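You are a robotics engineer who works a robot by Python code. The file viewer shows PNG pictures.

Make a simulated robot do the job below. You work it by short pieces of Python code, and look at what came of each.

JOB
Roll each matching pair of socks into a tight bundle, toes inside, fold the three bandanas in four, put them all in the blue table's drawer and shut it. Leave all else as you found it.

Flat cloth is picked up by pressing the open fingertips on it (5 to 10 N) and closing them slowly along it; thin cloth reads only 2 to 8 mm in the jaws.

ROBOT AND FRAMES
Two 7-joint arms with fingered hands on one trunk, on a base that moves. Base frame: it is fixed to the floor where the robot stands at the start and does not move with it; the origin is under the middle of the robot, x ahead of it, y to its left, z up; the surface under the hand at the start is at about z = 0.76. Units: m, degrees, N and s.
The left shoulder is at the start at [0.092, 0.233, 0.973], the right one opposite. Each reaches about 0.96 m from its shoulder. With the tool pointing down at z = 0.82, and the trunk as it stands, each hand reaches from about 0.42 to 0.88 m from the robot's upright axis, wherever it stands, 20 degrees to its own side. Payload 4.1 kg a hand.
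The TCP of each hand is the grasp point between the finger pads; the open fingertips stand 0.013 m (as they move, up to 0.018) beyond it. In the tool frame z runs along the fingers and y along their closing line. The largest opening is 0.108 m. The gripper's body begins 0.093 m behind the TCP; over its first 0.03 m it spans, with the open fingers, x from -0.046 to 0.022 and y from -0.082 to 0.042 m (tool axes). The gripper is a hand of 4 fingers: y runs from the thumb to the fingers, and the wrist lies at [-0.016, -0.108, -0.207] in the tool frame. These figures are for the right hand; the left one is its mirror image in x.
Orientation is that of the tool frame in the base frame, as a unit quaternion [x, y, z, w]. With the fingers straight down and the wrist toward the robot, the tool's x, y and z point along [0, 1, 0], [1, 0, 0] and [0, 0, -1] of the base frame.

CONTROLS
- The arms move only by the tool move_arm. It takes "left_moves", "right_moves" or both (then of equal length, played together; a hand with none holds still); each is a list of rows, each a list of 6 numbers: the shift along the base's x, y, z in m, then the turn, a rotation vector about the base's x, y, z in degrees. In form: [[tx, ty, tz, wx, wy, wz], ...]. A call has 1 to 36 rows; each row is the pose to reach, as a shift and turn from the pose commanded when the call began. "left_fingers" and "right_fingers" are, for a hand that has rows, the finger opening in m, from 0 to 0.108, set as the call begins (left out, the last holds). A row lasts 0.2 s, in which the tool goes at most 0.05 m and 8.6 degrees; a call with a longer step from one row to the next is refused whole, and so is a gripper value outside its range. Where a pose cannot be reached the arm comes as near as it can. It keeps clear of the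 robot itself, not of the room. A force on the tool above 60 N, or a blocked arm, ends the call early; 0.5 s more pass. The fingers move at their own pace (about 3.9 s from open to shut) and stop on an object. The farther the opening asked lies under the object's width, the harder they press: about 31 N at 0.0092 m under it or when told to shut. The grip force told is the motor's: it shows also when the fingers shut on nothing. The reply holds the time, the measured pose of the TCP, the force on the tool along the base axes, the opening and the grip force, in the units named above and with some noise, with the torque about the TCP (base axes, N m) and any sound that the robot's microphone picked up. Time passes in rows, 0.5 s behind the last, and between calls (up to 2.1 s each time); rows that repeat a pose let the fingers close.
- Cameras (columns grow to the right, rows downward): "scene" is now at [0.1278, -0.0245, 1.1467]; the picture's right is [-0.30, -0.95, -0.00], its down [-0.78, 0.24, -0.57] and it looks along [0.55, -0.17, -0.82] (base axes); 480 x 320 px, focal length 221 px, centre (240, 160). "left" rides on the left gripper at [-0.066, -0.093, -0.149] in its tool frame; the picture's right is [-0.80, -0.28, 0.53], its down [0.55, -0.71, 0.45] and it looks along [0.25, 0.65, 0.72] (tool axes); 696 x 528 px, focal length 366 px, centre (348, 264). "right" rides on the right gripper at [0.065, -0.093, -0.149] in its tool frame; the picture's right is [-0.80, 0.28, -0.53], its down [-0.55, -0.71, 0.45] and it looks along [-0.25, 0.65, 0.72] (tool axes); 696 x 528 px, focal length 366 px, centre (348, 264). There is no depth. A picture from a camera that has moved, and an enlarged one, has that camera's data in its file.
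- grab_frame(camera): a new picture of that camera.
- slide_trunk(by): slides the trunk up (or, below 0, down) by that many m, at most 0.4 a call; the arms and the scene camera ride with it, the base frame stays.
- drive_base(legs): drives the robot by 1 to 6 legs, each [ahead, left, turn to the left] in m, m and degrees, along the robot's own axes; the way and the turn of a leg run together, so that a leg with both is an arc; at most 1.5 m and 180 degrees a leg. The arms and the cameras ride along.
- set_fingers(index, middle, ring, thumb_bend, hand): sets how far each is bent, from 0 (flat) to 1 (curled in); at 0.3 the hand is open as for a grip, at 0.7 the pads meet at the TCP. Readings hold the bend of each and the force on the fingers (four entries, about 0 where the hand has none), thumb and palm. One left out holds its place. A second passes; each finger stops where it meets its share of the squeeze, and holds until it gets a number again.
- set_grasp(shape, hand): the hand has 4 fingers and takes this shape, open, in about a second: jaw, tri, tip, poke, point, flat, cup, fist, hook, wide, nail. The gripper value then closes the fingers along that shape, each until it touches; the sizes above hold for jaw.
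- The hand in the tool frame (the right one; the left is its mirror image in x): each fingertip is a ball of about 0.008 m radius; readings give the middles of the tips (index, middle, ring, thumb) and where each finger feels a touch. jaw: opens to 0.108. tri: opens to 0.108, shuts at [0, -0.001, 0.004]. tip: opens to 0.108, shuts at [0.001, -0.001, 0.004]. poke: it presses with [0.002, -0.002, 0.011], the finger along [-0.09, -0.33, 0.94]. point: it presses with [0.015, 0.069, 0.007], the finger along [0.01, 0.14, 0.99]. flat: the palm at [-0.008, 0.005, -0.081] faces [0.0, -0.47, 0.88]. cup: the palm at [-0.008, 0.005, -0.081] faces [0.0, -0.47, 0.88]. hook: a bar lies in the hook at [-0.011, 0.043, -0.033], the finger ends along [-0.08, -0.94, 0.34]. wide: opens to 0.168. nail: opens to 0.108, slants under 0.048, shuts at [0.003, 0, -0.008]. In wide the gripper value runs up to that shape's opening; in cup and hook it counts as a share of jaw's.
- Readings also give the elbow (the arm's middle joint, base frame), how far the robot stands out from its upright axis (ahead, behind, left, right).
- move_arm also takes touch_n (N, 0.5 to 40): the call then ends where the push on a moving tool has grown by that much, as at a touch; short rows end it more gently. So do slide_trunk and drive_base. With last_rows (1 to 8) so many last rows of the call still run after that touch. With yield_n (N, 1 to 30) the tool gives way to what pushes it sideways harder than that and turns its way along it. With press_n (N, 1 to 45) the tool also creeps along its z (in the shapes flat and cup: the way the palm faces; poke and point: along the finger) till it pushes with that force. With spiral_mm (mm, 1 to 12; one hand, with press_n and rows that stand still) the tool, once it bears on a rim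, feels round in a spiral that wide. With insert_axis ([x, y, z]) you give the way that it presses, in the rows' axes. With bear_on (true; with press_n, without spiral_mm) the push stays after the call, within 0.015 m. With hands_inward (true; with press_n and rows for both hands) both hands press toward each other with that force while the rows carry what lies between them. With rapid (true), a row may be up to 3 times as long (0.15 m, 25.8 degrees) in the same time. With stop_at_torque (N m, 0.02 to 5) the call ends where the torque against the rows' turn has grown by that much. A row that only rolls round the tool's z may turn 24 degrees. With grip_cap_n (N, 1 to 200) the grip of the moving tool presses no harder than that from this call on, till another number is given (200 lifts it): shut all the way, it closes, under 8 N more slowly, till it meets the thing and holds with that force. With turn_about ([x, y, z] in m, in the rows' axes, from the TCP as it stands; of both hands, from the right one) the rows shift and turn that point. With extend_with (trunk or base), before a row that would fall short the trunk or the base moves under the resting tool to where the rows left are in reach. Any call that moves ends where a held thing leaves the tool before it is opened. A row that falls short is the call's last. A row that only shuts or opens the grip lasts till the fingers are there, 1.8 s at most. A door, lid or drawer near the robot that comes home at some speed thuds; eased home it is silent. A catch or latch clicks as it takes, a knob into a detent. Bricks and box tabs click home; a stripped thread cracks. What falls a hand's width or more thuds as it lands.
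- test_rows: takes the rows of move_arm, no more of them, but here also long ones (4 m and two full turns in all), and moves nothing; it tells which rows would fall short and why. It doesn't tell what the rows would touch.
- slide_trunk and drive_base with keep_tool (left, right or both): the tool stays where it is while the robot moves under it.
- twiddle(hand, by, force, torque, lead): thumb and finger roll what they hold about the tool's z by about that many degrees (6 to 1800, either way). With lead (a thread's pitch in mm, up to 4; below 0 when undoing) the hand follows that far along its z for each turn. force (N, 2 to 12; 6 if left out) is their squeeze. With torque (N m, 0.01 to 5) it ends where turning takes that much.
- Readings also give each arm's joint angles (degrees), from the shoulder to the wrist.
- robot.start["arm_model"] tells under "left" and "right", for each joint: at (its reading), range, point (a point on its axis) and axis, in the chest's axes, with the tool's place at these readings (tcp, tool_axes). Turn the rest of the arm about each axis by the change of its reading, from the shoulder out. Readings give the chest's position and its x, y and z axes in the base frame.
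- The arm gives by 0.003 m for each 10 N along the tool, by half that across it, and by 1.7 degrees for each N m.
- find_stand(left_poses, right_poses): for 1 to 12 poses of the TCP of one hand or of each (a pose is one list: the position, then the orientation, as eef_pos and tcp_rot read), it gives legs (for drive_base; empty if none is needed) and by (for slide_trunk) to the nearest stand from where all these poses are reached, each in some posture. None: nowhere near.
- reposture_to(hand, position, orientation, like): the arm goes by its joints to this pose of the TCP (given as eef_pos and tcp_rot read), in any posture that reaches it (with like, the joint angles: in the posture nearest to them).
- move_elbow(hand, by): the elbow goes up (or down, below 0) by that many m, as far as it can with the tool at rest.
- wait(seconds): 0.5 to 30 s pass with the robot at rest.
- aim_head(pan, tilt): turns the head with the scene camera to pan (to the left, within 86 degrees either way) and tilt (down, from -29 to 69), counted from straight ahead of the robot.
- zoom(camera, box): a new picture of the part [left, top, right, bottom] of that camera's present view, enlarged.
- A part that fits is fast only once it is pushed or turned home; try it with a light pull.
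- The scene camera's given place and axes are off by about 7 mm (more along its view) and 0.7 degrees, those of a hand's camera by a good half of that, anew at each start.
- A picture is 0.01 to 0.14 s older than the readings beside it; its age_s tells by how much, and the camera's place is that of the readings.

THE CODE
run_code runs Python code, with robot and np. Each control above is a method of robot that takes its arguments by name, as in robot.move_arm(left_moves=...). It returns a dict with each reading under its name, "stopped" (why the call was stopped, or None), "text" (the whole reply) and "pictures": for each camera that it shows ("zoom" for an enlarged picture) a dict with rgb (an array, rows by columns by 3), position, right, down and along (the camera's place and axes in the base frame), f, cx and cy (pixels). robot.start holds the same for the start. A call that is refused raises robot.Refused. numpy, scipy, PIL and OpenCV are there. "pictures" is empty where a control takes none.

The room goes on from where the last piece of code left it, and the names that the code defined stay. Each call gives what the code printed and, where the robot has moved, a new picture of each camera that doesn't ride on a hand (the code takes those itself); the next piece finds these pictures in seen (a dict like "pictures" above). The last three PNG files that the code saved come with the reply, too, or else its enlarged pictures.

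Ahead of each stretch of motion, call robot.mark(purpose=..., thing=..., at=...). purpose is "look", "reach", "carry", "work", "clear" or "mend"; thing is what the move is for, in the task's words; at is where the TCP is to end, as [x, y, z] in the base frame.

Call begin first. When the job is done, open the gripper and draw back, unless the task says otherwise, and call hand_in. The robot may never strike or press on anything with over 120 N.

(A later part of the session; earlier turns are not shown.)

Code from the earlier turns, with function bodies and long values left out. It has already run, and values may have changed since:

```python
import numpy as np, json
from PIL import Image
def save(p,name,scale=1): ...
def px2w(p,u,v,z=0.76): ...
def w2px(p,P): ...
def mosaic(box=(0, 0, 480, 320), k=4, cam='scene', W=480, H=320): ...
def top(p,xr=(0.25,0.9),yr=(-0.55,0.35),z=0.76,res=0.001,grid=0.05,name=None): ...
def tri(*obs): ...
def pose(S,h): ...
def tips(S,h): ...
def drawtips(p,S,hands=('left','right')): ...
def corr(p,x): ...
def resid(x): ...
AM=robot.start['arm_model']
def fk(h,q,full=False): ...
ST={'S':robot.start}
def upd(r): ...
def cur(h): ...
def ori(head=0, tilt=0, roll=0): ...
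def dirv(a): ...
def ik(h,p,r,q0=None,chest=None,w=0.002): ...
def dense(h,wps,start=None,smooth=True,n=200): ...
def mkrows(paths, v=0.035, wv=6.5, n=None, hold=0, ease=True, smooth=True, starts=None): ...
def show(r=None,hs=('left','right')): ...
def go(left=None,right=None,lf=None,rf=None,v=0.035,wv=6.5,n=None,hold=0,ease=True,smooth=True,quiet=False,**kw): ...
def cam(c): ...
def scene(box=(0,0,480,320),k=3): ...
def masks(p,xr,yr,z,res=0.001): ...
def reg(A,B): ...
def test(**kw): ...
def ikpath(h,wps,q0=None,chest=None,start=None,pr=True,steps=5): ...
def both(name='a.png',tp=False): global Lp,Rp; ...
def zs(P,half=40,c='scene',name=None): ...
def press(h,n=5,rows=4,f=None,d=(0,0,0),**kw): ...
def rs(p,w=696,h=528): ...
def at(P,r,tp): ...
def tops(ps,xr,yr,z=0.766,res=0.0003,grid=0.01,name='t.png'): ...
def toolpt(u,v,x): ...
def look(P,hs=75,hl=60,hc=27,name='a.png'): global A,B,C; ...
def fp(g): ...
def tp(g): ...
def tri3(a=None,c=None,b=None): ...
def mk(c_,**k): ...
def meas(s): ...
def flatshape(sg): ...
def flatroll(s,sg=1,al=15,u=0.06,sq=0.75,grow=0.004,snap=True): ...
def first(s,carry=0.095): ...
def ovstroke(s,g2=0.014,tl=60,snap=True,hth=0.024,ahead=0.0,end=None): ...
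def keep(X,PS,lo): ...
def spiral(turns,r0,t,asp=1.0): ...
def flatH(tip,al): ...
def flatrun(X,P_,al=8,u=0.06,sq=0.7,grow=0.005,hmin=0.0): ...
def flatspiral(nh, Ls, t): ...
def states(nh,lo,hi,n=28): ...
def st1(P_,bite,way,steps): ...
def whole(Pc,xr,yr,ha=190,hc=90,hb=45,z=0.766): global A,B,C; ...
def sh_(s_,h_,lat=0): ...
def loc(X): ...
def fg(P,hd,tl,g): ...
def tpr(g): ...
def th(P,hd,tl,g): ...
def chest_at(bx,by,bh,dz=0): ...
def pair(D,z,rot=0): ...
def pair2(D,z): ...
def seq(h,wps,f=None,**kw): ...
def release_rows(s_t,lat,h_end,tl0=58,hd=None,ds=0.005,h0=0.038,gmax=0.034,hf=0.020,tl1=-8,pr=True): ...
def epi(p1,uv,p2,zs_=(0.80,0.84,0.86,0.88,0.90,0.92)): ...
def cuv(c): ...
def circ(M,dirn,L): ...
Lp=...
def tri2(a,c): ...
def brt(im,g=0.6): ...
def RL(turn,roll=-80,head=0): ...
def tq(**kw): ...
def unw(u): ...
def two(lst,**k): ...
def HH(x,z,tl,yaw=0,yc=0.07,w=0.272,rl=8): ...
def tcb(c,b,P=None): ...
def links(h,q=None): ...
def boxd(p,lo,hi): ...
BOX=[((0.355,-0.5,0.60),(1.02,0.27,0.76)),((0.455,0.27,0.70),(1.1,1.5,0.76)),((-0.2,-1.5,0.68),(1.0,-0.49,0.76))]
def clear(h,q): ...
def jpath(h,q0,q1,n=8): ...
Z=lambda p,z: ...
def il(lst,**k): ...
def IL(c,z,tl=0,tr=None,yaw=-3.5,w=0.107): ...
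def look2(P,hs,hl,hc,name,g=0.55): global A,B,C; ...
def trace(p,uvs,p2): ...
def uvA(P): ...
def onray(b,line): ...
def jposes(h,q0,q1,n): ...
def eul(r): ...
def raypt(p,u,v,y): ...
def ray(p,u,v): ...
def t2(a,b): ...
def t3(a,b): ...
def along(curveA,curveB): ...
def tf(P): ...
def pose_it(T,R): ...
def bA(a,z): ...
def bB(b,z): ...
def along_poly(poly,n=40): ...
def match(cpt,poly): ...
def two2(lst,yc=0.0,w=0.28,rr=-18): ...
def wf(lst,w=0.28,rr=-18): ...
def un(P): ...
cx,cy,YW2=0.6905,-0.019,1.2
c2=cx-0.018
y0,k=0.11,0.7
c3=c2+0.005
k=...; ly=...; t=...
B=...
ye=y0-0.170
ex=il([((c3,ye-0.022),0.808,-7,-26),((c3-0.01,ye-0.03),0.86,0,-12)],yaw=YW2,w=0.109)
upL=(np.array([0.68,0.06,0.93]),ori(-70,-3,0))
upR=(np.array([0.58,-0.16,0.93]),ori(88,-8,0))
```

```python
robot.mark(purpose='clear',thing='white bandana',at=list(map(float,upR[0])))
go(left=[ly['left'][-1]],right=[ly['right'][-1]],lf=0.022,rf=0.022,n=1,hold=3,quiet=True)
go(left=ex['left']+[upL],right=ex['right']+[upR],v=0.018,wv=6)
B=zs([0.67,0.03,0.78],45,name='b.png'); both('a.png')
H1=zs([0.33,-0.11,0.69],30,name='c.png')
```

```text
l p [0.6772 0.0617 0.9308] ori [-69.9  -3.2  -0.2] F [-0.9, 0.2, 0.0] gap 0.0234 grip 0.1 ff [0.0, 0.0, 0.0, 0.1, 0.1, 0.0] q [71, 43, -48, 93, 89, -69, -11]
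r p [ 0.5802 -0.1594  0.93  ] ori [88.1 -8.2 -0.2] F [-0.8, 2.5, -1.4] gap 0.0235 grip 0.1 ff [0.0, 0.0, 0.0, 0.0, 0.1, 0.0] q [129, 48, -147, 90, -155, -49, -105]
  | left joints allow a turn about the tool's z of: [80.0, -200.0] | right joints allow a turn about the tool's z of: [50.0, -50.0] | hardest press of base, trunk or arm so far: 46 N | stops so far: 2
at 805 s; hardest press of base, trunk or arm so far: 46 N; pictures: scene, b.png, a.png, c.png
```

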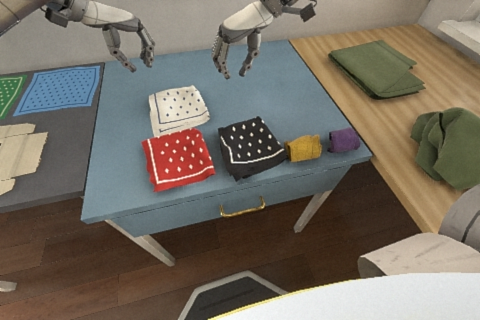

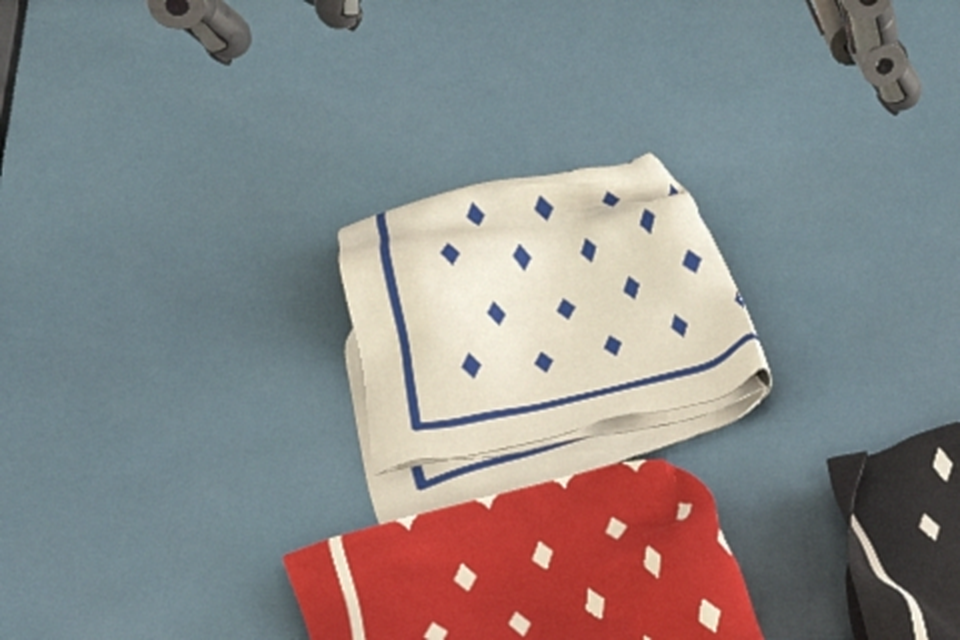

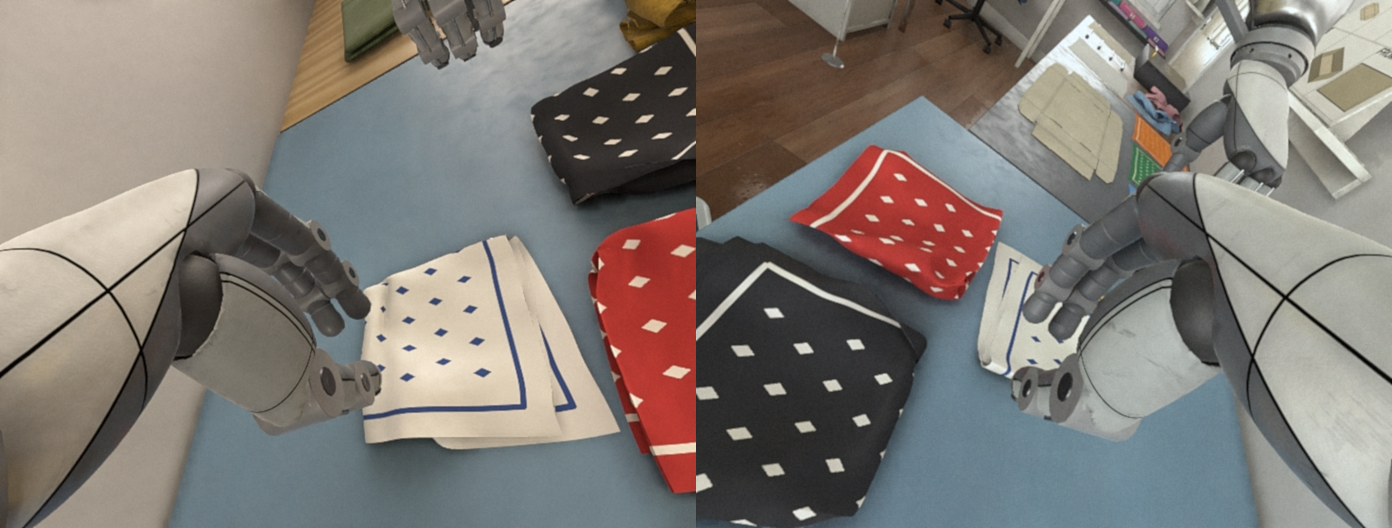

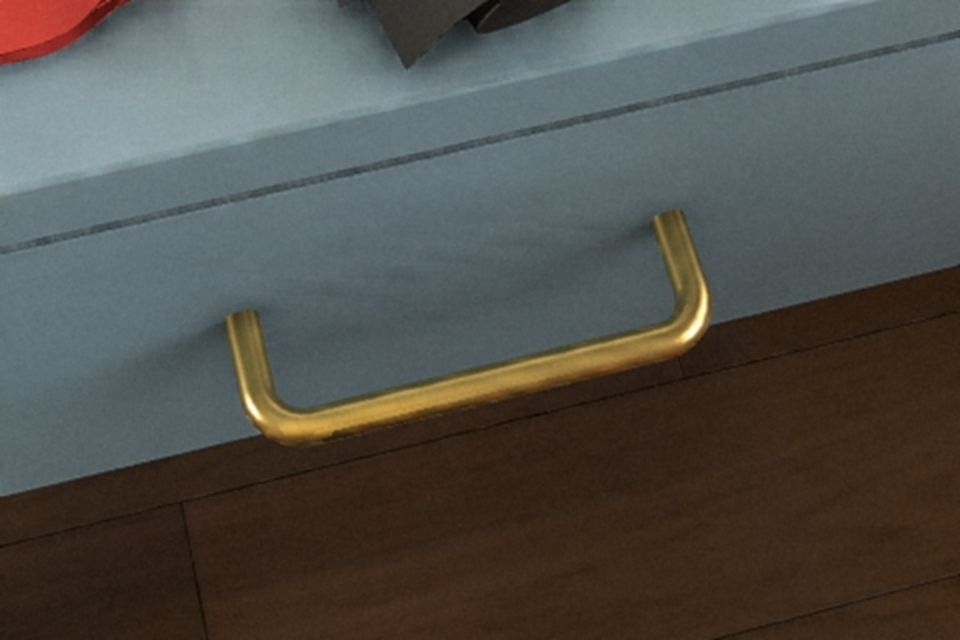

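```python
TN=dirv(-2.5); T0=np.array([0.3575,-0.1125,0.76])
def onfront(p,u,v,off=0.0):
    o=np.array(p['position']); d=ray(p,u,v); d=d[1] if isinstance(d,tuple) else d
    t=((T0+TN*off-o)@TN)/(d@TN); return o+d*t
for nm,(u,v) in dict(pl=(242,316),pr=(668,214),edge1=(0,192),edge2=(870,0),gap1=(0,250),gap2=(955,36),bot1=(0,497),bot2=(958,266)).items():
    print(nm,onfront(H1,u/2,v/2))
print([px2w(H1,u/2,v/2,0.76) for u,v in [(0,192),(870,0)]])
for z in (0.675,0.68,0.685,0.69):
    print(z,[px2w(H1,u/2,v/2,z) for u,v in [(310,427),(480,388),(670,342)]])
```

```text
pl [ 0.3601 -0.0529  0.6626]
pr [ 0.3548 -0.1733  0.6643]
edge1 [ 0.3623 -0.002   0.7643]
edge2 [ 0.353  -0.2157  0.7637]
gap1 [0.3625 0.0023 0.7347]
gap2 [ 0.3518 -0.2441  0.7337]
bot1 [0.3635 0.0254 0.5728]
bot2 [ 0.3503 -0.278   0.5722]
[array([ 0.3646, -0.0018,  0.76  ]), array([ 0.3548, -0.2171,  0.76  ])]
0.675 [array([ 0.3203, -0.0617,  0.675 ]), array([ 0.3178, -0.1067,  0.675 ]), array([ 0.3155, -0.1585,  0.675 ])]
0.68 [array([ 0.3185, -0.0614,  0.68  ]), array([ 0.316, -0.106,  0.68 ]), array([ 0.3138, -0.1573,  0.68  ])]
0.685 [array([ 0.3167, -0.061 ,  0.685 ]), array([ 0.3142, -0.1053,  0.685 ]), array([ 0.312 , -0.1562,  0.685 ])]
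0.69 [array([ 0.3148, -0.0607,  0.69  ]), array([ 0.3124, -0.1046,  0.69  ]), array([ 0.3102, -0.1551,  0.69  ])]
at 805 s; hardest press of base, trunk or arm so far: 46 N; pictures: none, as the robot has not moved
```

```python
rng=np.random.default_rng(1)
def chest_at(xb,yb,zc=1.075): return (np.array([xb+0.008,yb,zc]),np.eye(3))
def sols(h,p,r,chest,n=25):
    rg=np.array(AM[h]['range']); out=[]
    for i in range(n):
        q0=rg[:,0]+(rg[:,1]-rg[:,0])*(0.15+0.7*rng.random(7))
        q,e,ea=ik(h,p,r,q0,chest)
        if e<0.001 and ea<0.3:
            _,_,pts=fk(h,q,True); out.append((np.round(q).astype(int),np.round(pts[3]+chest[0],2)))
    return out
ch=chest_at(-0.38,-0.04)
for tl in (-50,-65):
    for x in (0.33,0.02):
        print('tilt',tl,'x',x)
        for q,e in sorted(sols('right',[x,-0.11,0.657],ori(-2.5,tl,0),ch,20),key=lambda t:t[1][2]): print('  ',q,e)
```

```text
tilt -50 x 0.33
   [  11    1  -17   95  130   29 -128] [-0.2  -0.27  0.7 ]
   [ 13   2 -26  74 -87 -31  97] [-0.19 -0.27  0.71]
   [   9   -9   -9   74 -107  -16  100] [-0.22 -0.21  0.71]
   [  13    7  -25   96  128   37 -119] [-0.18 -0.31  0.71]
   [ 14   4 -29  74 -84 -33  97] [-0.18 -0.29  0.71]
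   [ 12  -1 -22  74 -91 -27  97] [-0.2  -0.26  0.71]
   [ 15   6 -31  74 -82 -35  97] [-0.18 -0.29  0.71]
   [ 14   5 -31  74 -82 -35  97] [-0.18 -0.29  0.71]
   [ 12   0 -24  74 -89 -29  97] [-0.2  -0.26  0.71]
   [ 18  10 -39  74 -76 -41  99] [-0.16 -0.32  0.72]
   [ 16   8 -35  74 -79 -38  98] [-0.17 -0.31  0.72]
   [ 25  19 -56  76 -64 -54 105] [-0.11 -0.37  0.75]
   [ 32  24 -67  77 -57 -61 111] [-0.08 -0.39  0.78]
   [ 35  25 -72  77 -53 -65 113] [-0.07 -0.39  0.79]
   [ 34  25 -70  77 -55 -63 112] [-0.07 -0.39  0.79]
   [ 43  28 -85  78 -45 -72 120] [-0.03 -0.4   0.83]
tilt -50 x 0.02
   [ -15   24  -57  131  103   60 -107] [-0.39 -0.41  0.72]
   [-15  22 -58 108 -92 -59  97] [-0.39 -0.39  0.72]
   [ -25   14  -46  108 -102  -43  100] [-0.45 -0.34  0.72]
   [ -6  26 -68 109 -85 -70  98] [-0.34 -0.42  0.72]
   [ -18   22  -54  131  102   56 -108] [-0.41 -0.39  0.72]
   [  -8   27  -63  131  104   69 -105] [-0.35 -0.43  0.73]
   [  -7   28  -64  131  104   70 -105] [-0.34 -0.43  0.73]
   [  3  30 -78 109 -80 -81  99] [-0.28 -0.44  0.73]
   [ 19  31 -96 110 -70 -99 104] [-0.18 -0.44  0.75]
   [ -36    5  -37  131  101   27 -116] [-0.51 -0.27  0.75]
   [-51 -21 -34 123  20   4 -52] [-0.53 -0.1   0.81]
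tilt -65 x 0.33
   [  12    1  -18   66 -132  -34  137] [-0.19 -0.27  0.71]
   [  6 -14 -11  85  51  18 -66] [-0.23 -0.18  0.71]
   [ 13   6 -33  88  90  39 -84] [-0.19 -0.3   0.71]
   [  19   11  -39   64 -105  -47  128] [-0.15 -0.32  0.72]
   [  17    8  -33   64 -111  -44  130] [-0.16 -0.31  0.72]
   [ 16  10 -38  88  95  44 -83] [-0.17 -0.32  0.72]
   [ 17  11 -40  88  96  46 -83] [-0.17 -0.33  0.72]
   [  19   11  -40   64 -104  -48  128] [-0.15 -0.32  0.73]
   [  7 -21  -5  80  24  18 -45] [-0.23 -0.14  0.73]
   [  7 -21  -5  80  24  18 -45] [-0.23 -0.14  0.73]
   [ 24  16 -52  64 -92 -56 127] [-0.12 -0.35  0.74]
   [ 29  19 -63  64 -82 -63 127] [-0.1  -0.36  0.76]
   [ 34  22 -74  65 -73 -70 129] [-0.07 -0.37  0.78]
   [ 33  23 -65  88 113  70 -76] [-0.07 -0.38  0.78]
   [ 37  23 -80  65 -67 -74 130] [-0.05 -0.37  0.8 ]
   [ 38  23 -82  65 -66 -75 130] [-0.05 -0.37  0.8 ]
tilt -65 x 0.02
   [ -1  27 -73  98 -99 -80 112] [-0.3  -0.43  0.72]
   [  -8   24  -63   98 -106  -70  114] [-0.35 -0.41  0.72]
   [ -9  26 -67 121  80  69 -89] [-0.36 -0.42  0.72]
   [-18  21 -59 120  74  58 -86] [-0.41 -0.38  0.72]
   [ -17   19  -51   99 -117  -58  119] [-0.41 -0.38  0.72]
   [  -8   25  -64   98 -106  -71  114] [-0.35 -0.41  0.72]
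   [ -10   23  -60   98 -108  -67  115] [-0.36 -0.4   0.72]
   [ -3  29 -74 121  84  77 -90] [-0.31 -0.44  0.73]
   [ 16  29 -94  98 -85 -99 111] [-0.2  -0.43  0.74]
   [  9  31 -86 121  89  92 -91] [-0.24 -0.45  0.74]
   [ 11  31 -87 121  90  93 -91] [-0.23 -0.45  0.74]
   [ 16  31 -93 121  92  99 -91] [-0.2  -0.44  0.75]
   [-43 -11 -36 111  14  29 -40] [-0.52 -0.17  0.77]
   [-43 -12 -35 110  11  29 -38] [-0.52 -0.16  0.78]
   [ -47  -19  -12  115  144  -31 -162] [-0.52 -0.12  0.79]
   [-46 -20 -30 106 -11  32 -19] [-0.52 -0.11  0.79]
   [-47 -21 -28 105 -14  32 -16] [-0.51 -0.1   0.8 ]
   [-47 -21 -28 105 -14  32 -16] [-0.51 -0.1   0.8 ]
at 805 s; hardest press of base, trunk or arm so far: 46 N; pictures: none, as the robot has not moved
```

```python
def track(h,pts,q0,ch,steps=4):
    q=np.array(q0,float); out=[]
    for i,(P,R) in enumerate(pts):
        q,e,ea=ik(h,P,R,q,ch)
        _,_,J=fk(h,q,True)
        print('   ',np.round(P,3),np.round(q).astype(int),'err %.3f %.1f'%(e,ea),'elb',np.round(J[3]+ch[0],2),'wr',np.round(J[5]+ch[0],2))
    return q
for zc,yb in ((1.075,-0.04),(0.95,-0.04),(1.075,0.05)):
  for tl in (-30,-40):
    print(zc,yb,tl)
    track('right',[([x,-0.11,0.657],ori(-2.5,tl,0)) for x in (0.33,0.25,0.17,0.09,0.01)],[95,39,-113,106,-150,83,-67],chest_at(-0.38,yb,zc))
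```

```text
1.075 -0.04 -30
    [ 0.33  -0.11   0.657] [  93   17 -130   89 -162   69  -36] err 0.000 0.0 elb [ 0.1  -0.25  1.09] wr [ 0.13 -0.12  0.78]
    [ 0.25  -0.11   0.657] [  94   15 -130  102 -162   82  -31] err 0.000 0.0 elb [ 0.1  -0.24  1.09] wr [ 0.05 -0.12  0.78]
    [ 0.17  -0.11   0.657] [  92   13 -130  113 -161   96  -26] err 0.000 0.0 elb [ 0.1  -0.22  1.08] wr [-0.03 -0.12  0.78]
    [ 0.09  -0.11   0.657] [  88    8 -129  121 -160  110  -22] err 0.000 0.0 elb [ 0.09 -0.2   1.04] wr [-0.11 -0.12  0.78]
    [ 0.01  -0.11   0.657] [  93  -14 -138  123 -141  113    3] err 0.000 0.0 elb [ 0.03 -0.07  1.03] wr [-0.19 -0.12  0.78]
1.075 -0.04 -40
    [ 0.33  -0.11   0.657] [  94    7 -141   86 -162   79  -22] err 0.000 0.0 elb [ 0.09 -0.18  1.07] wr [ 0.11 -0.12  0.75]
    [ 0.25  -0.11   0.657] [  94    4 -140   99 -160   92  -18] err 0.000 0.0 elb [ 0.09 -0.17  1.07] wr [ 0.03 -0.12  0.75]
    [ 0.17  -0.11   0.657] [  93    1 -139  109 -158  104  -15] err 0.000 0.0 elb [ 0.08 -0.15  1.06] wr [-0.05 -0.12  0.75]
    [ 0.09  -0.11   0.657] [  92  -10 -143  114 -147  113   -2] err 0.000 0.0 elb [ 0.05 -0.09  1.03] wr [-0.13 -0.12  0.75]
    [ 0.01  -0.11   0.657] [  94  -21 -144  118 -135  113    9] err 0.014 3.4 elb [ 0.01 -0.03  1.02] wr [-0.19 -0.11  0.76]
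0.95 -0.04 -30
    [ 0.33  -0.11   0.657] [  94   36 -107  103 -161   74  -60] err 0.000 0.0 elb [ 0.09 -0.36  1.02] wr [ 0.13 -0.12  0.78]
    [ 0.25  -0.11   0.657] [  94   36 -108  117 -162   87  -55] err 0.000 0.0 elb [ 0.09 -0.36  1.02] wr [ 0.05 -0.12  0.78]
    [ 0.17  -0.11   0.657] [  92   33 -107  129 -162  101  -50] err 0.000 0.0 elb [ 0.09 -0.34  1.  ] wr [-0.03 -0.12  0.78]
    [ 0.09  -0.11   0.657] [  98   20 -115  137 -153  113  -31] err 0.000 0.0 elb [ 0.1  -0.25  1.01] wr [-0.11 -0.12  0.78]
    [ 0.01  -0.11   0.657] [ 111   -7 -125  139 -131  113    4] err 0.000 0.0 elb [ 0.04 -0.06  1.02] wr [-0.19 -0.12  0.78]
0.95 -0.04 -40
    [ 0.33  -0.11   0.657] [ 104   22 -128  102 -162   80  -35] err 0.000 0.0 elb [ 0.09 -0.25  1.05] wr [ 0.11 -0.12  0.75]
    [ 0.25  -0.11   0.657] [ 105   20 -127  115 -161   94  -31] err 0.000 0.0 elb [ 0.09 -0.24  1.05] wr [ 0.03 -0.12  0.75]
    [ 0.17  -0.11   0.657] [ 103   16 -125  126 -158  108  -26] err 0.000 0.0 elb [ 0.09 -0.22  1.03] wr [-0.05 -0.12  0.75]
    [ 0.09  -0.11   0.657] [ 110   -4 -132  131 -140  113   -2] err 0.000 0.0 elb [ 0.05 -0.09  1.03] wr [-0.13 -0.12  0.75]
    [ 0.01  -0.11   0.657] [ 114  -21 -131  134 -123  113   17] err 0.004 0.9 elb [-0.02  0.    1.  ] wr [-0.2  -0.11  0.75]
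1.075 0.05 -30
    [ 0.33  -0.11   0.657] [  98   16 -145   93 -162   66  -21] err 0.005 2.2 elb [ 0.1  -0.15  1.12] wr [ 0.13 -0.1   0.79]
    [ 0.25  -0.11   0.657] [  98   14 -145  106 -162   79  -16] err 0.006 2.1 elb [ 0.1  -0.14  1.12] wr [ 0.05 -0.1   0.79]
    [ 0.17  -0.11   0.657] [  96   11 -145  118 -162   94  -11] err 0.004 1.3 elb [ 0.1  -0.12  1.1 ] wr [-0.03 -0.11  0.78]
    [ 0.09  -0.11   0.657] [  91    7 -145  127 -162  108   -7] err 0.000 0.0 elb [ 0.09 -0.11  1.05] wr [-0.11 -0.12  0.78]
    [ 0.01  -0.11   0.657] [  90   -4 -145  130 -149  113    4] err 0.016 3.9 elb [ 0.07 -0.04  1.03] wr [-0.17 -0.1   0.8 ]
1.075 0.05 -40
    [ 0.33  -0.11   0.657] [  95   12 -145   91 -162   78  -19] err 0.012 4.7 elb [ 0.1  -0.13  1.09] wr [ 0.12 -0.09  0.76]
    [ 0.25  -0.11   0.657] [  94   10 -145  104 -162   92  -14] err 0.012 3.9 elb [ 0.09 -0.12  1.08] wr [ 0.03 -0.09  0.75]
    [ 0.17  -0.11   0.657] [  91    8 -145  115 -162  106  -10] err 0.009 2.6 elb [ 0.09 -0.11  1.06] wr [-0.05 -0.1   0.75]
    [ 0.09  -0.11   0.657] [  89    5 -145  122 -161  113   -7] err 0.016 4.2 elb [ 0.09 -0.1   1.04] wr [-0.11 -0.11  0.76]
    [ 0.01  -0.11   0.657] [  93  -13 -145  125 -137  113   10] err 0.038 8.9 elb [0.04 0.02 1.03] wr [-0.18 -0.06  0.79]
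at 805 s; hardest press of base, trunk or arm so far: 46 N; pictures: none, as the robot has not moved
```

```python
for zc,yb in ((1.075,-0.10),):
  for tl in (-30,-45):
    print('fam1',zc,yb,tl)
    track('left',[([x,-0.11,0.657],ori(-2.5,tl,0)) for x in (0.33,0.25,0.17,0.09,0.01)],[45,30,-60,100,0,-65,80],chest_at(-0.40,yb,zc))
  for tl in (30,45,60):
    print('fam2',zc,yb,tl)
    track('left',[([x,-0.11,0.657],ori(-182.5,tl,0)) for x in (0.33,0.25,0.17,0.09,0.01)],[71,30,-48,70,89,-69,-110],chest_at(-0.35,yb,zc))
print(AM['left']['range'])
print(BOX)
```

```text
fam1 1.075 -0.1 -30
    [ 0.33  -0.11   0.657] [ 43  18 -70  78 -23 -61  92] err 0.000 0.0 elb [-0.04  0.2   0.81] wr [ 0.13 -0.09  0.78]
    [ 0.25  -0.11   0.657] [ 36  21 -72  92 -28 -71  90] err 0.000 0.0 elb [-0.08  0.22  0.79] wr [ 0.05 -0.09  0.78]
    [ 0.17  -0.11   0.657] [ 30  22 -76 103 -33 -79  89] err 0.000 0.0 elb [-0.11  0.24  0.76] wr [-0.03 -0.09  0.78]
    [ 0.09  -0.11   0.657] [ 24  22 -81 111 -40 -87  87] err 0.000 0.0 elb [-0.16  0.24  0.74] wr [-0.11 -0.09  0.78]
    [ 0.01  -0.11   0.657] [ 18  21 -87 116 -49 -93  86] err 0.000 0.0 elb [-0.2   0.24  0.73] wr [-0.19 -0.09  0.78]
fam1 1.075 -0.1 -45
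    [ 0.33  -0.11   0.657] [ 43  19 -78  71 -43 -62 111] err 0.000 0.0 elb [-0.04  0.2   0.81] wr [ 0.11 -0.08  0.73]
    [ 0.25  -0.11   0.657] [ 37  21 -79  85 -46 -71 106] err 0.000 0.0 elb [-0.08  0.23  0.79] wr [ 0.03 -0.08  0.73]
    [ 0.17  -0.11   0.657] [ 31  23 -83  95 -51 -79 102] err 0.000 0.0 elb [-0.11  0.24  0.77] wr [-0.05 -0.08  0.73]
    [ 0.09  -0.11   0.657] [ 25  23 -87 102 -57 -86  99] err 0.000 0.0 elb [-0.15  0.25  0.75] wr [-0.13 -0.08  0.73]
    [ 0.01  -0.11   0.657] [ 19  22 -92 107 -65 -92  97] err 0.000 0.0 elb [-0.2   0.25  0.73] wr [-0.21 -0.08  0.73]
fam2 1.075 -0.1 30
    [ 0.33  -0.11   0.657] [  69   16  -74   70   78  -85 -116] err 0.000 0.0 elb [0.11 0.14 0.96] wr [ 0.32 -0.13  0.89]
    [ 0.25  -0.11   0.657] [  65   22  -75   91   74  -86 -102] err 0.000 0.0 elb [0.1  0.18 0.94] wr [ 0.24 -0.13  0.89]
    [ 0.17  -0.11   0.657] [ 61  25 -77 107  71 -88 -90] err 0.000 0.0 elb [0.08 0.21 0.92] wr [ 0.16 -0.13  0.89]
    [ 0.09  -0.11   0.657] [ 58  25 -80 120  66 -91 -78] err 0.000 0.0 elb [0.07 0.22 0.9 ] wr [ 0.08 -0.13  0.89]
    [ 0.01  -0.11   0.657] [ 54  23 -85 130  61 -95 -67] err 0.000 0.0 elb [0.05 0.21 0.87] wr [-0.   -0.13  0.89]
fam2 1.075 -0.1 45
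    [ 0.33  -0.11   0.657] [  65   20  -78   85   60  -78 -104] err 0.000 0.0 elb [0.1  0.17 0.94] wr [ 0.26 -0.12  0.88]
    [ 0.25  -0.11   0.657] [ 61  24 -80 101  55 -84 -92] err 0.000 0.0 elb [0.08 0.2  0.92] wr [ 0.18 -0.12  0.88]
    [ 0.17  -0.11   0.657] [ 58  25 -82 115  50 -89 -82] err 0.000 0.0 elb [0.07 0.22 0.9 ] wr [ 0.1  -0.12  0.88]
    [ 0.09  -0.11   0.657] [ 54  24 -86 125  45 -95 -72] err 0.000 0.0 elb [0.05 0.22 0.87] wr [ 0.02 -0.12  0.88]
    [ 0.01  -0.11   0.657] [  50   21  -92  134   39 -102  -63] err 0.000 0.0 elb [0.03 0.2  0.84] wr [-0.06 -0.12  0.88]
fam2 1.075 -0.1 60
    [ 0.33  -0.11   0.657] [ 59  22 -80  92  38 -77 -95] err 0.000 0.0 elb [0.08 0.19 0.9 ] wr [ 0.2  -0.12  0.85]
    [ 0.25  -0.11   0.657] [ 55  24 -83 106  33 -85 -87] err 0.000 0.0 elb [0.06 0.21 0.88] wr [ 0.12 -0.12  0.85]
    [ 0.17  -0.11   0.657] [ 51  24 -86 117  27 -93 -79] err 0.000 0.0 elb [0.04 0.22 0.86] wr [ 0.04 -0.12  0.85]
    [ 0.09  -0.11   0.657] [  46   21  -91  126   21 -102  -73] err 0.000 0.0 elb [0.02 0.21 0.83] wr [-0.04 -0.12  0.85]
    [ 0.01  -0.11   0.657] [  41   18  -99  132   15 -111  -66] err 0.000 0.0 elb [-0.01  0.2   0.79] wr [-0.12 -0.12  0.85]
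[[-66.0, 170.0], [-23.0, 147.0], [-147.0, 147.0], [2.0, 144.0], [-164.0, 164.0], [-115.0, 115.0], [-172.0, 172.0]]
[((0.355, -0.5, 0.6), (1.02, 0.27, 0.76)), ((0.455, 0.27, 0.7), (1.1, 1.5, 0.76)), ((-0.2, -1.5, 0.68), (1.0, -0.49, 0.76))]
at 805 s; hardest press of base, trunk or arm so far: 46 N; pictures: none, as the robot has not moved
```

```python
print('near top',tri((B,765/2,370/2),(Lp,510,236)), 'border',tri((B,752/2,336/2),(Lp,485,240)))
for nm,b,l in [('d1',(680,326),(470,272)),('d2',(692,261),(431,271)),('d3',(631,288),(437,301)),('d4',(647,220),(402,290)),('bc',(416,427),(525,407)),('d5',(471,366),(482,373)),('d6',(450,253),(408,376))]:
    print(nm,tri((B,b[0]/2,b[1]/2),(Lp,*l)))
for z in (0.77,0.785): print(z,[px2w(B,u/2,v/2,z) for u,v in [(650,153),(690,200),(730,275),(772,385),(340,230),(378,522)]])
Rz=zs([0.68,-0.05,0.78],90,c='right'); Lz=zs([0.68,-0.03,0.78],110,c='left')
Image.fromarray(np.hstack([rs(Lz,930,705),rs(Rz,930,705)])).save('a.png')
```

```text
near top (array([ 0.6085, -0.0834,  0.7757]), [0.0009, 0.0009]) border (array([ 0.6291, -0.0834,  0.7788]), [0.0007, 0.0007])
d1 (array([ 0.6482, -0.0548,  0.7757]), [0.0013, 0.0013])
d2 (array([ 0.6851, -0.0672,  0.7783]), [0.0004, 0.0004])
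d3 (array([ 0.6854, -0.0378,  0.7694]), [0.0005, 0.0005])
d4 (array([ 0.7158, -0.0525,  0.7812]), [0.0007, 0.0007])
bc (array([0.6287, 0.0648, 0.7654]), [0.0011, 0.0011])
d5 (array([0.6542, 0.0373, 0.7704]), [0.0012, 0.0012])
d6 (array([0.7118, 0.0363, 0.7862]), [0.0013, 0.0013])
0.77 [array([ 0.7787, -0.0629,  0.77  ]), array([ 0.738, -0.075,  0.77 ]), array([ 0.6803, -0.0826,  0.77  ]), array([ 0.6054, -0.0858,  0.77  ]), array([0.7618, 0.087 , 0.77  ]), array([0.5738, 0.0847, 0.77  ])]
0.785 [array([ 0.7581, -0.0617,  0.785 ]), array([ 0.7187, -0.0735,  0.785 ]), array([ 0.6628, -0.0809,  0.785 ]), array([ 0.5902, -0.0839,  0.785 ]), array([0.7417, 0.0836, 0.785 ]), array([0.5595, 0.0813, 0.785 ])]
at 805 s; hardest press of base, trunk or arm so far: 46 N; pictures: a.png
```

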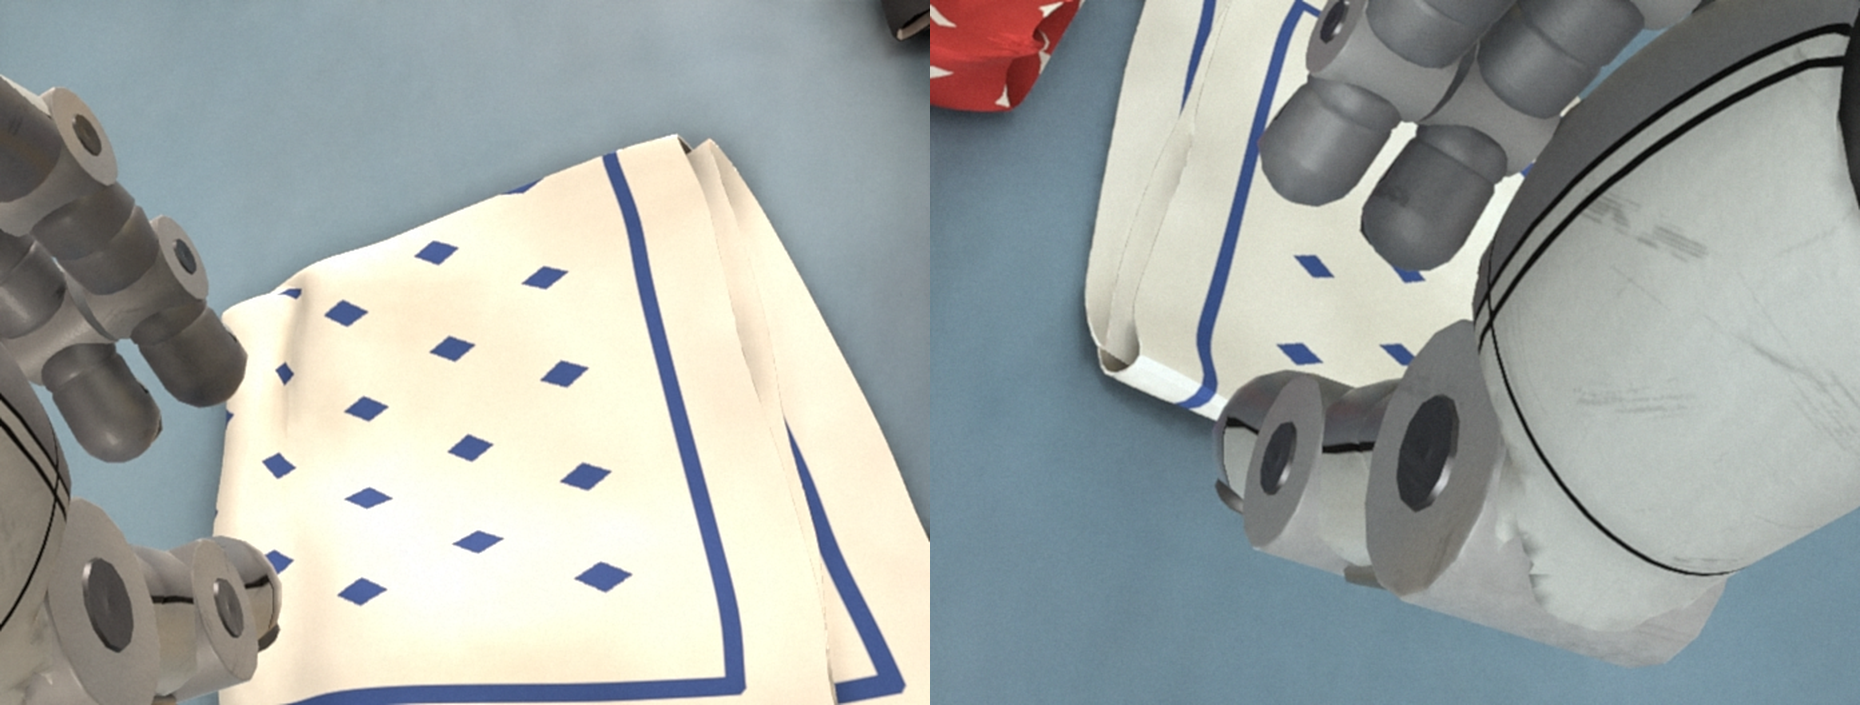

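```python
G=np.array([0.675,-0.074,0.778]); RG=ori(94,-4,0)
Rw=[(np.array([0.655,-0.095,0.85]),ori(92,-6,0)),(Z(G,0.80),RG)]
Lw=[(np.array([0.645,0.095,0.95]),ori(-92,2,0)),(np.array([0.61,0.12,0.96]),ori(-115,8,0))]
print(tq(left=Lw,right=Rw)[:700]); print(tq(right=Rw+[(G,RG),(Z(G,0.98),RG)])[:400]); ikpath('left',Lw)
```

```text
every row is in reach
left fingertips at the last pose, as now bent (base frame): [[0.595, 0.109, 0.953], [0.612, 0.1, 0.953], [0.628, 0.092, 0.957], [0.619, 0.138, 0.959]]
right fingertips at the last pose, as now bent (base frame): [[0.665, -0.056, 0.797], [0.684, -0.055, 0.797], [0.702, -0.054, 0.801], [0.678, -0.095, 0.795]]
every row is in reach
right fingertips at the last pose, as now bent (base frame): [[0.665, -0.056, 0.977], [0.684, -0.055, 0.977], [0.702, -0.054, 0.981], [0.678, -0.095, 0.975]]
l [0.645 0.095 0.95 ] [-92.   2.   0.] [ 74  44 -45  88 103 -83 -34] err 0.000 0.0 elb [0.41 0.4  1.06]
l [0.61 0.12 0.96] [-115.    8.   -0.] [ 76  44 -45  88 109 -96 -52] err 0.000 0.0 elb [0.41 0.4  1.08]
at 805 s; hardest press of base, trunk or arm so far: 46 N; pictures: scene
```

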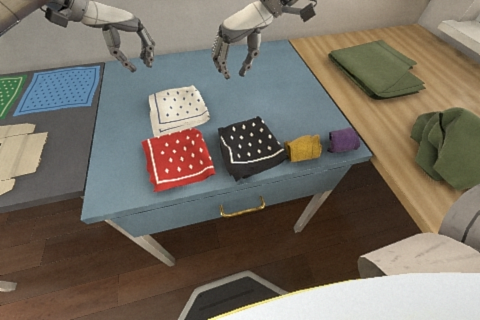

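```python
robot.mark(purpose='reach',thing='white bandana (its spine)',at=list(map(float,G)))
go(left=Lw,right=Rw,rf=0.036,lf=0.034,v=0.025,wv=6)
print(tips(ST['S'],'right'))
Rz=zs(G,110,c='right'); Lz=zs(G,90,c='left'); B=zs(G,30)
Image.fromarray(np.hstack([brt(rs(Rz,620,470),1),brt(rs(Lz,620,470),1),brt(rs(B,705,470),1)])).save('a.png')
```

```text
l p [0.6103 0.1203 0.9598] ori [-115.     7.8    0.2] F [0.3, 0.0, -0.1] gap 0.0347 grip 0.1 ff [0.0, 0.1, 0.1, 0.0, 0.0, 0.0] q [76, 45, -45, 90, 110, -96, -51]
r p [ 0.6747 -0.0747  0.7997] ori [94.3 -4.2  0.2] F [-1.2, 2.5, 0.4] gap 0.0358 grip 0.0 ff [0.0, 0.0, 0.0, 0.1, 0.0, 0.1] q [107, 27, -138, 59, -160, -54, -102]
  | left joints allow a turn about the tool's z of: [120.0, -210.0] | right joints allow a turn about the tool's z of: [60.0, -40.0] | hardest press of base, trunk or arm so far: 46 N | stops so far: 2
[[ 0.6634 -0.0491  0.7978]
 [ 0.6819 -0.0489  0.7974]
 [ 0.7004 -0.0468  0.8028]
 [ 0.6787 -0.1     0.7947]]
at 808 s; hardest press of base, trunk or arm so far: 46 N; pictures: scene, a.png
```

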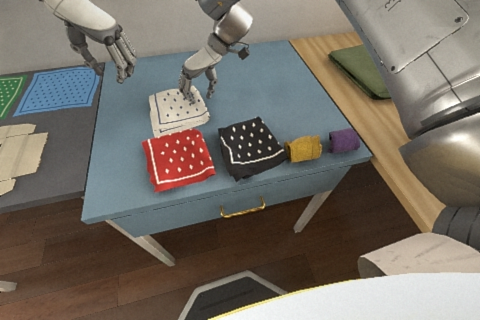

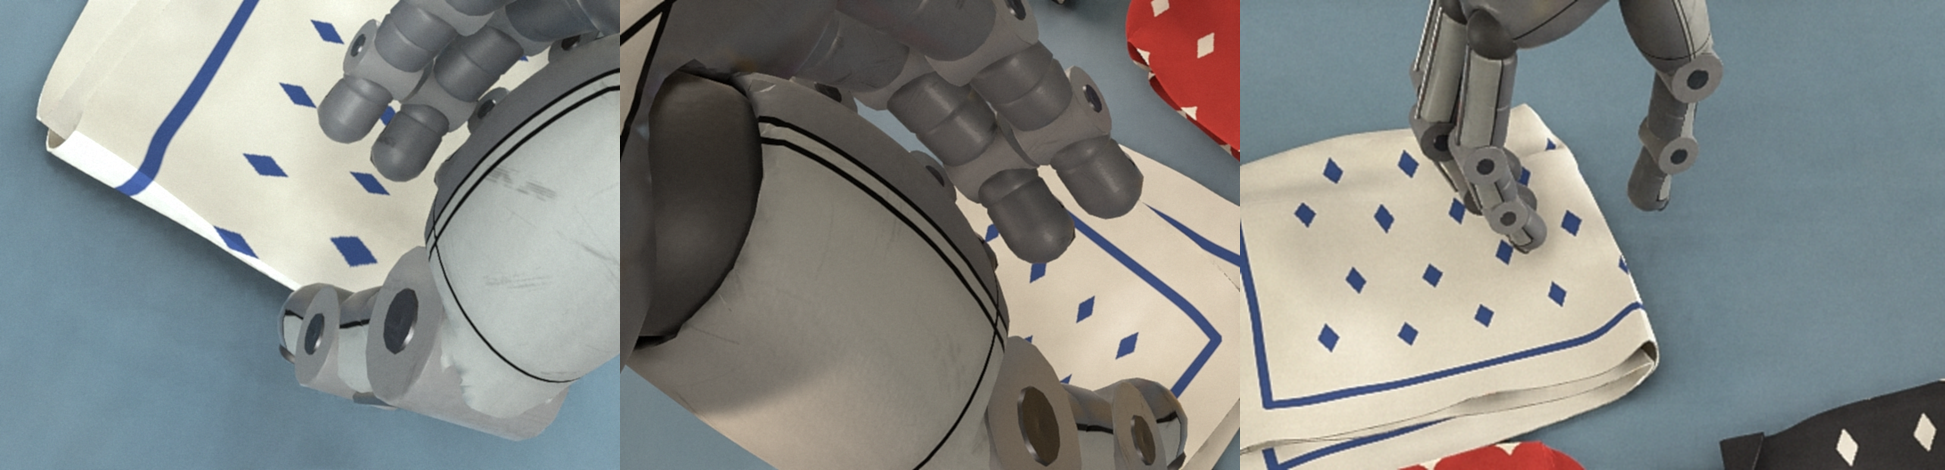

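```python
go(right=[(Z(G,0.776),RG)],v=0.008,quiet=True)
robot.mark(purpose='work',thing='white bandana (pinch its spine)',at=list(map(float,Z(G,0.774))))
_=press('right',7,rows=3)
rr_=upd(robot.move_arm(right_moves=[[0,0,-0.0002,0,0,0]]*8,right_fingers=0.0,grip_cap_n=15)); show(rr_,('right',))
print(ST['S']['right_fingertips'])
Rz=zs(G,110,c='right'); B=zs(G,30)
Image.fromarray(np.hstack([brt(rs(Rz,930,705),1),brt(rs(B,1057,705),1)])).save('a.png')
```

```text
r p [ 0.6756 -0.0744  0.7754] ori [93.7 -3.3  0. ] F [-2.1, 0.9, 5.7] gap 0.0364 grip 0.1 ff [0.1, 0.1, 0.0, 0.0, 5.9, 0.1] q [105, 26, -138, 58, -160, -52, -102]
  | right joints allow a turn about the tool's z of: [70.0, -40.0] | hardest press of base, trunk or arm so far: 46 N | stops so far: 2
r p [ 0.6758 -0.074   0.7758] ori [93.7 -3.5 -0.2] F [-2.0, 0.8, 8.6] gap 0.0 grip 14.8 ff [0.0, 0.0, 0.1, 0.1, 0.1, 0.1] q [105, 26, -138, 58, -160, -52, -102]
  | right joints allow a turn about the tool's z of: [70.0, -40.0] | hardest press of base, trunk or arm so far: 46 N | stops so far: 2
[[0.0089, 0.0023, 0.0036], [-0.0098, 0.002, 0.0055], [-0.0284, -0.0002, 0.0006], [0.0001, -0.0119, 0.003]]
at 814 s; hardest press of base, trunk or arm so far: 46 N; pictures: scene, a.png
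```

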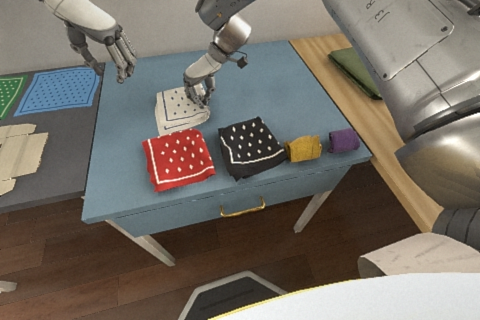

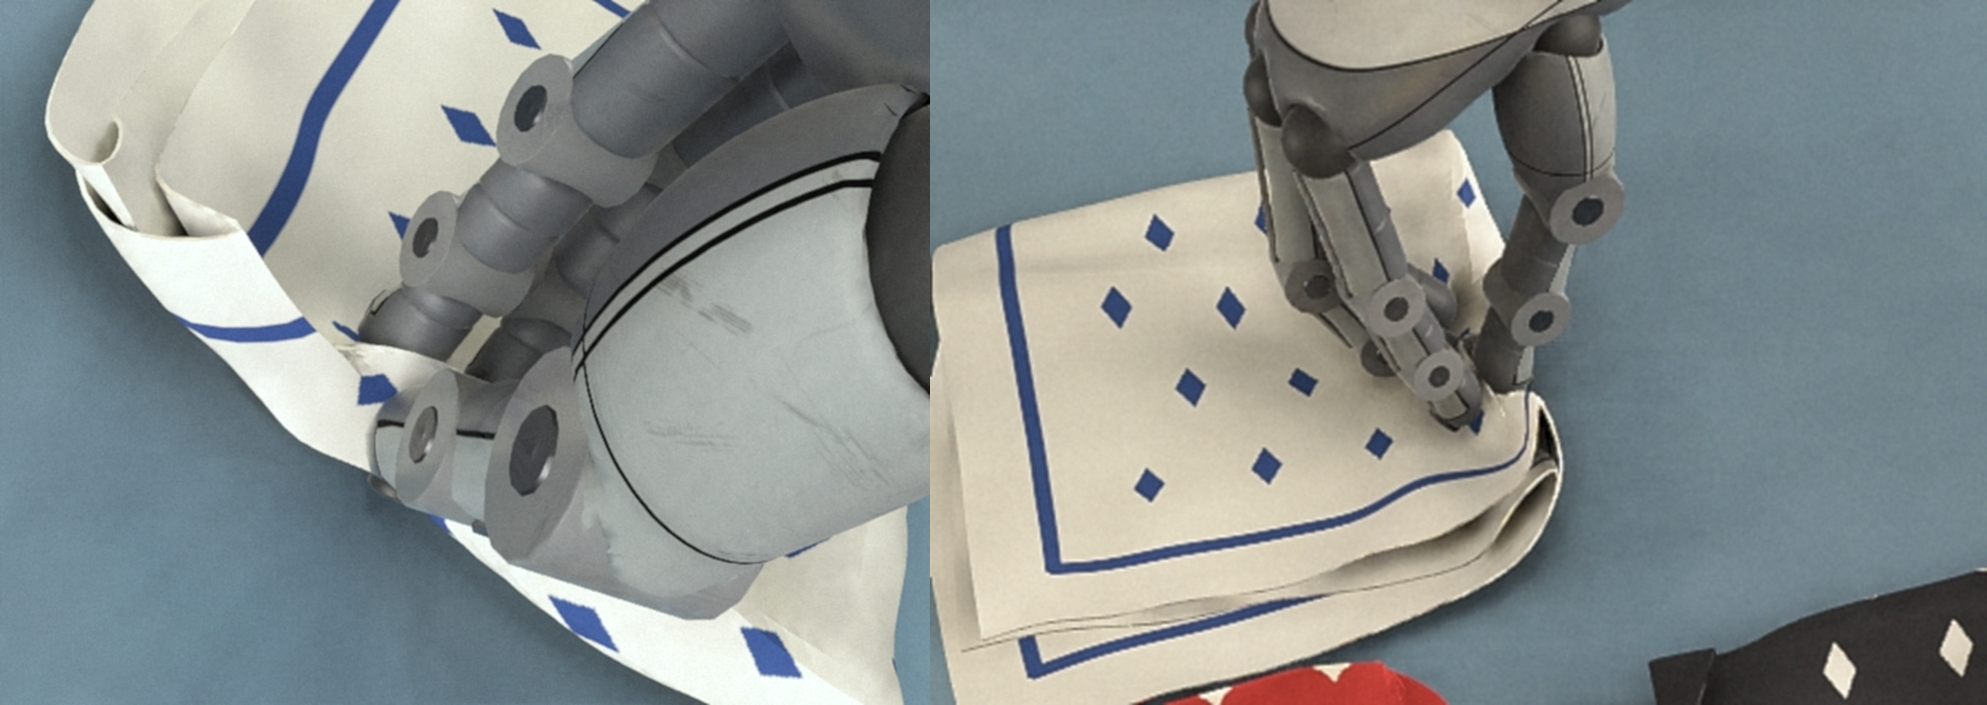

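```python
robot.mark(purpose='carry',thing='white bandana',at=[0.675,-0.05,0.99])
go(right=[(np.array([0.675,-0.066,0.85]),RG)],v=0.014)
print(ST['S']['right_fingertips'])
Rz=zs([0.675,-0.06,0.82],170,c='right'); B=zs([0.675,-0.04,0.81],38)
Image.fromarray(np.hstack([brt(rs(Rz,930,705),1),brt(rs(B,1057,705),1)])).save('a.png')
```

```text
r p [ 0.6747 -0.0658  0.8464] ori [94.2 -4.3  0.3] F [-0.6, 1.7, -2.2] gap 0.0 grip 14.8 ff [0.0, 0.1, 0.1, 0.0, 0.0, 0.0] q [112, 28, -138, 61, -160, -55, -98]
  | right joints allow a turn about the tool's z of: [60.0, -40.0] | hardest press of base, trunk or arm so far: 46 N | stops so far: 2
[[0.0089, 0.0023, 0.0036], [-0.0111, 0.0035, 0.0058], [-0.0284, -0.0002, 0.0006], [0.0001, -0.0119, 0.003]]
at 816 s; hardest press of base, trunk or arm so far: 46 N; pictures: scene, a.png
```

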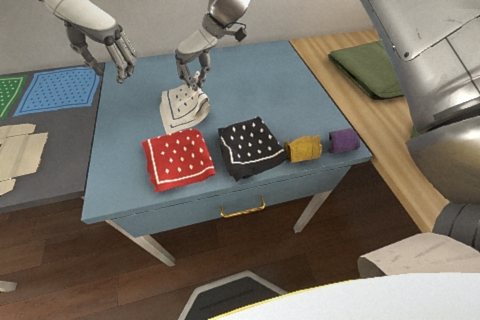

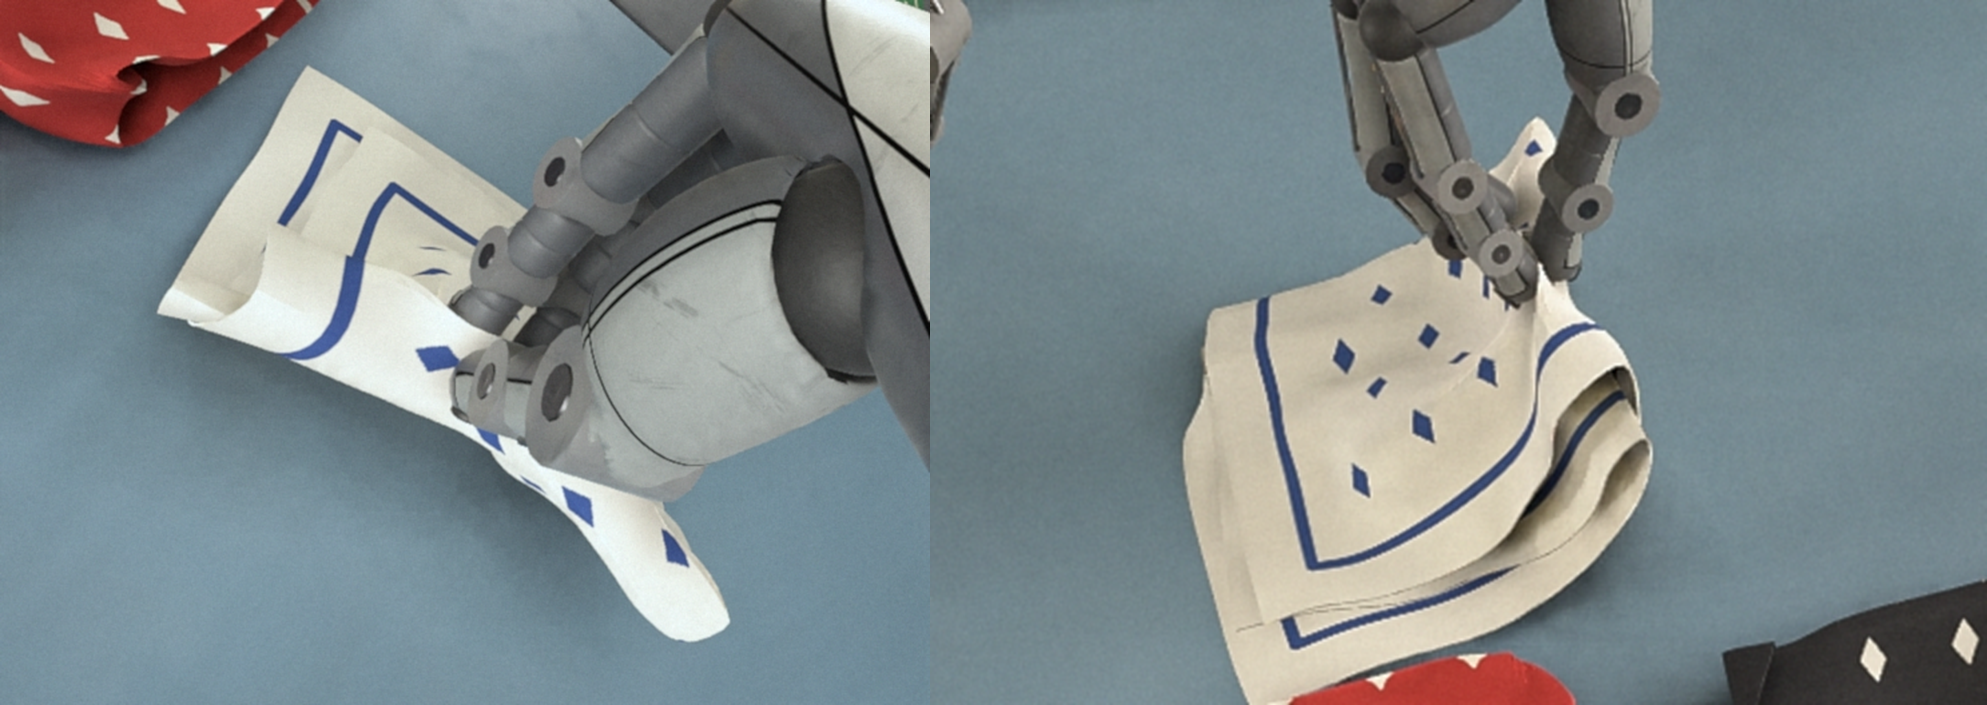

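```python
go(right=[(np.array([0.672,-0.055,0.92]),RG),(np.array([0.665,-0.055,0.965]),RG)],v=0.018)
print(ST['S']['right_fingertips'])
Rz=zs([0.67,-0.055,0.88],200,c='right'); B=zs([0.67,-0.05,0.88],45); Lz=zs([0.67,-0.055,0.88],200,c='left')
Image.fromarray(np.hstack([brt(rs(Rz,620,470),1),brt(rs(Lz,620,470),1),brt(rs(B,705,470),1)])).save('a.png'); save(B,'b.png',2)
```

```text
r p [ 0.6649 -0.0553  0.9645] ori [94.  -4.   0.1] F [0.0, 1.9, -1.7] gap 0.0 grip 14.8 ff [0.0, 0.0, 0.0, 0.0, 0.0, 0.1] q [123, 31, -139, 64, -161, -60, -91]
  | right joints allow a turn about the tool's z of: [50.0, -50.0] | hardest press of base, trunk or arm so far: 46 N | stops so far: 2
[[0.0089, 0.0023, 0.0036], [-0.0111, 0.0035, 0.0058], [-0.0284, -0.0002, 0.0006], [0.0001, -0.0119, 0.003]]
at 819 s; hardest press of base, trunk or arm so far: 46 N; pictures: scene, a.png, b.png
```

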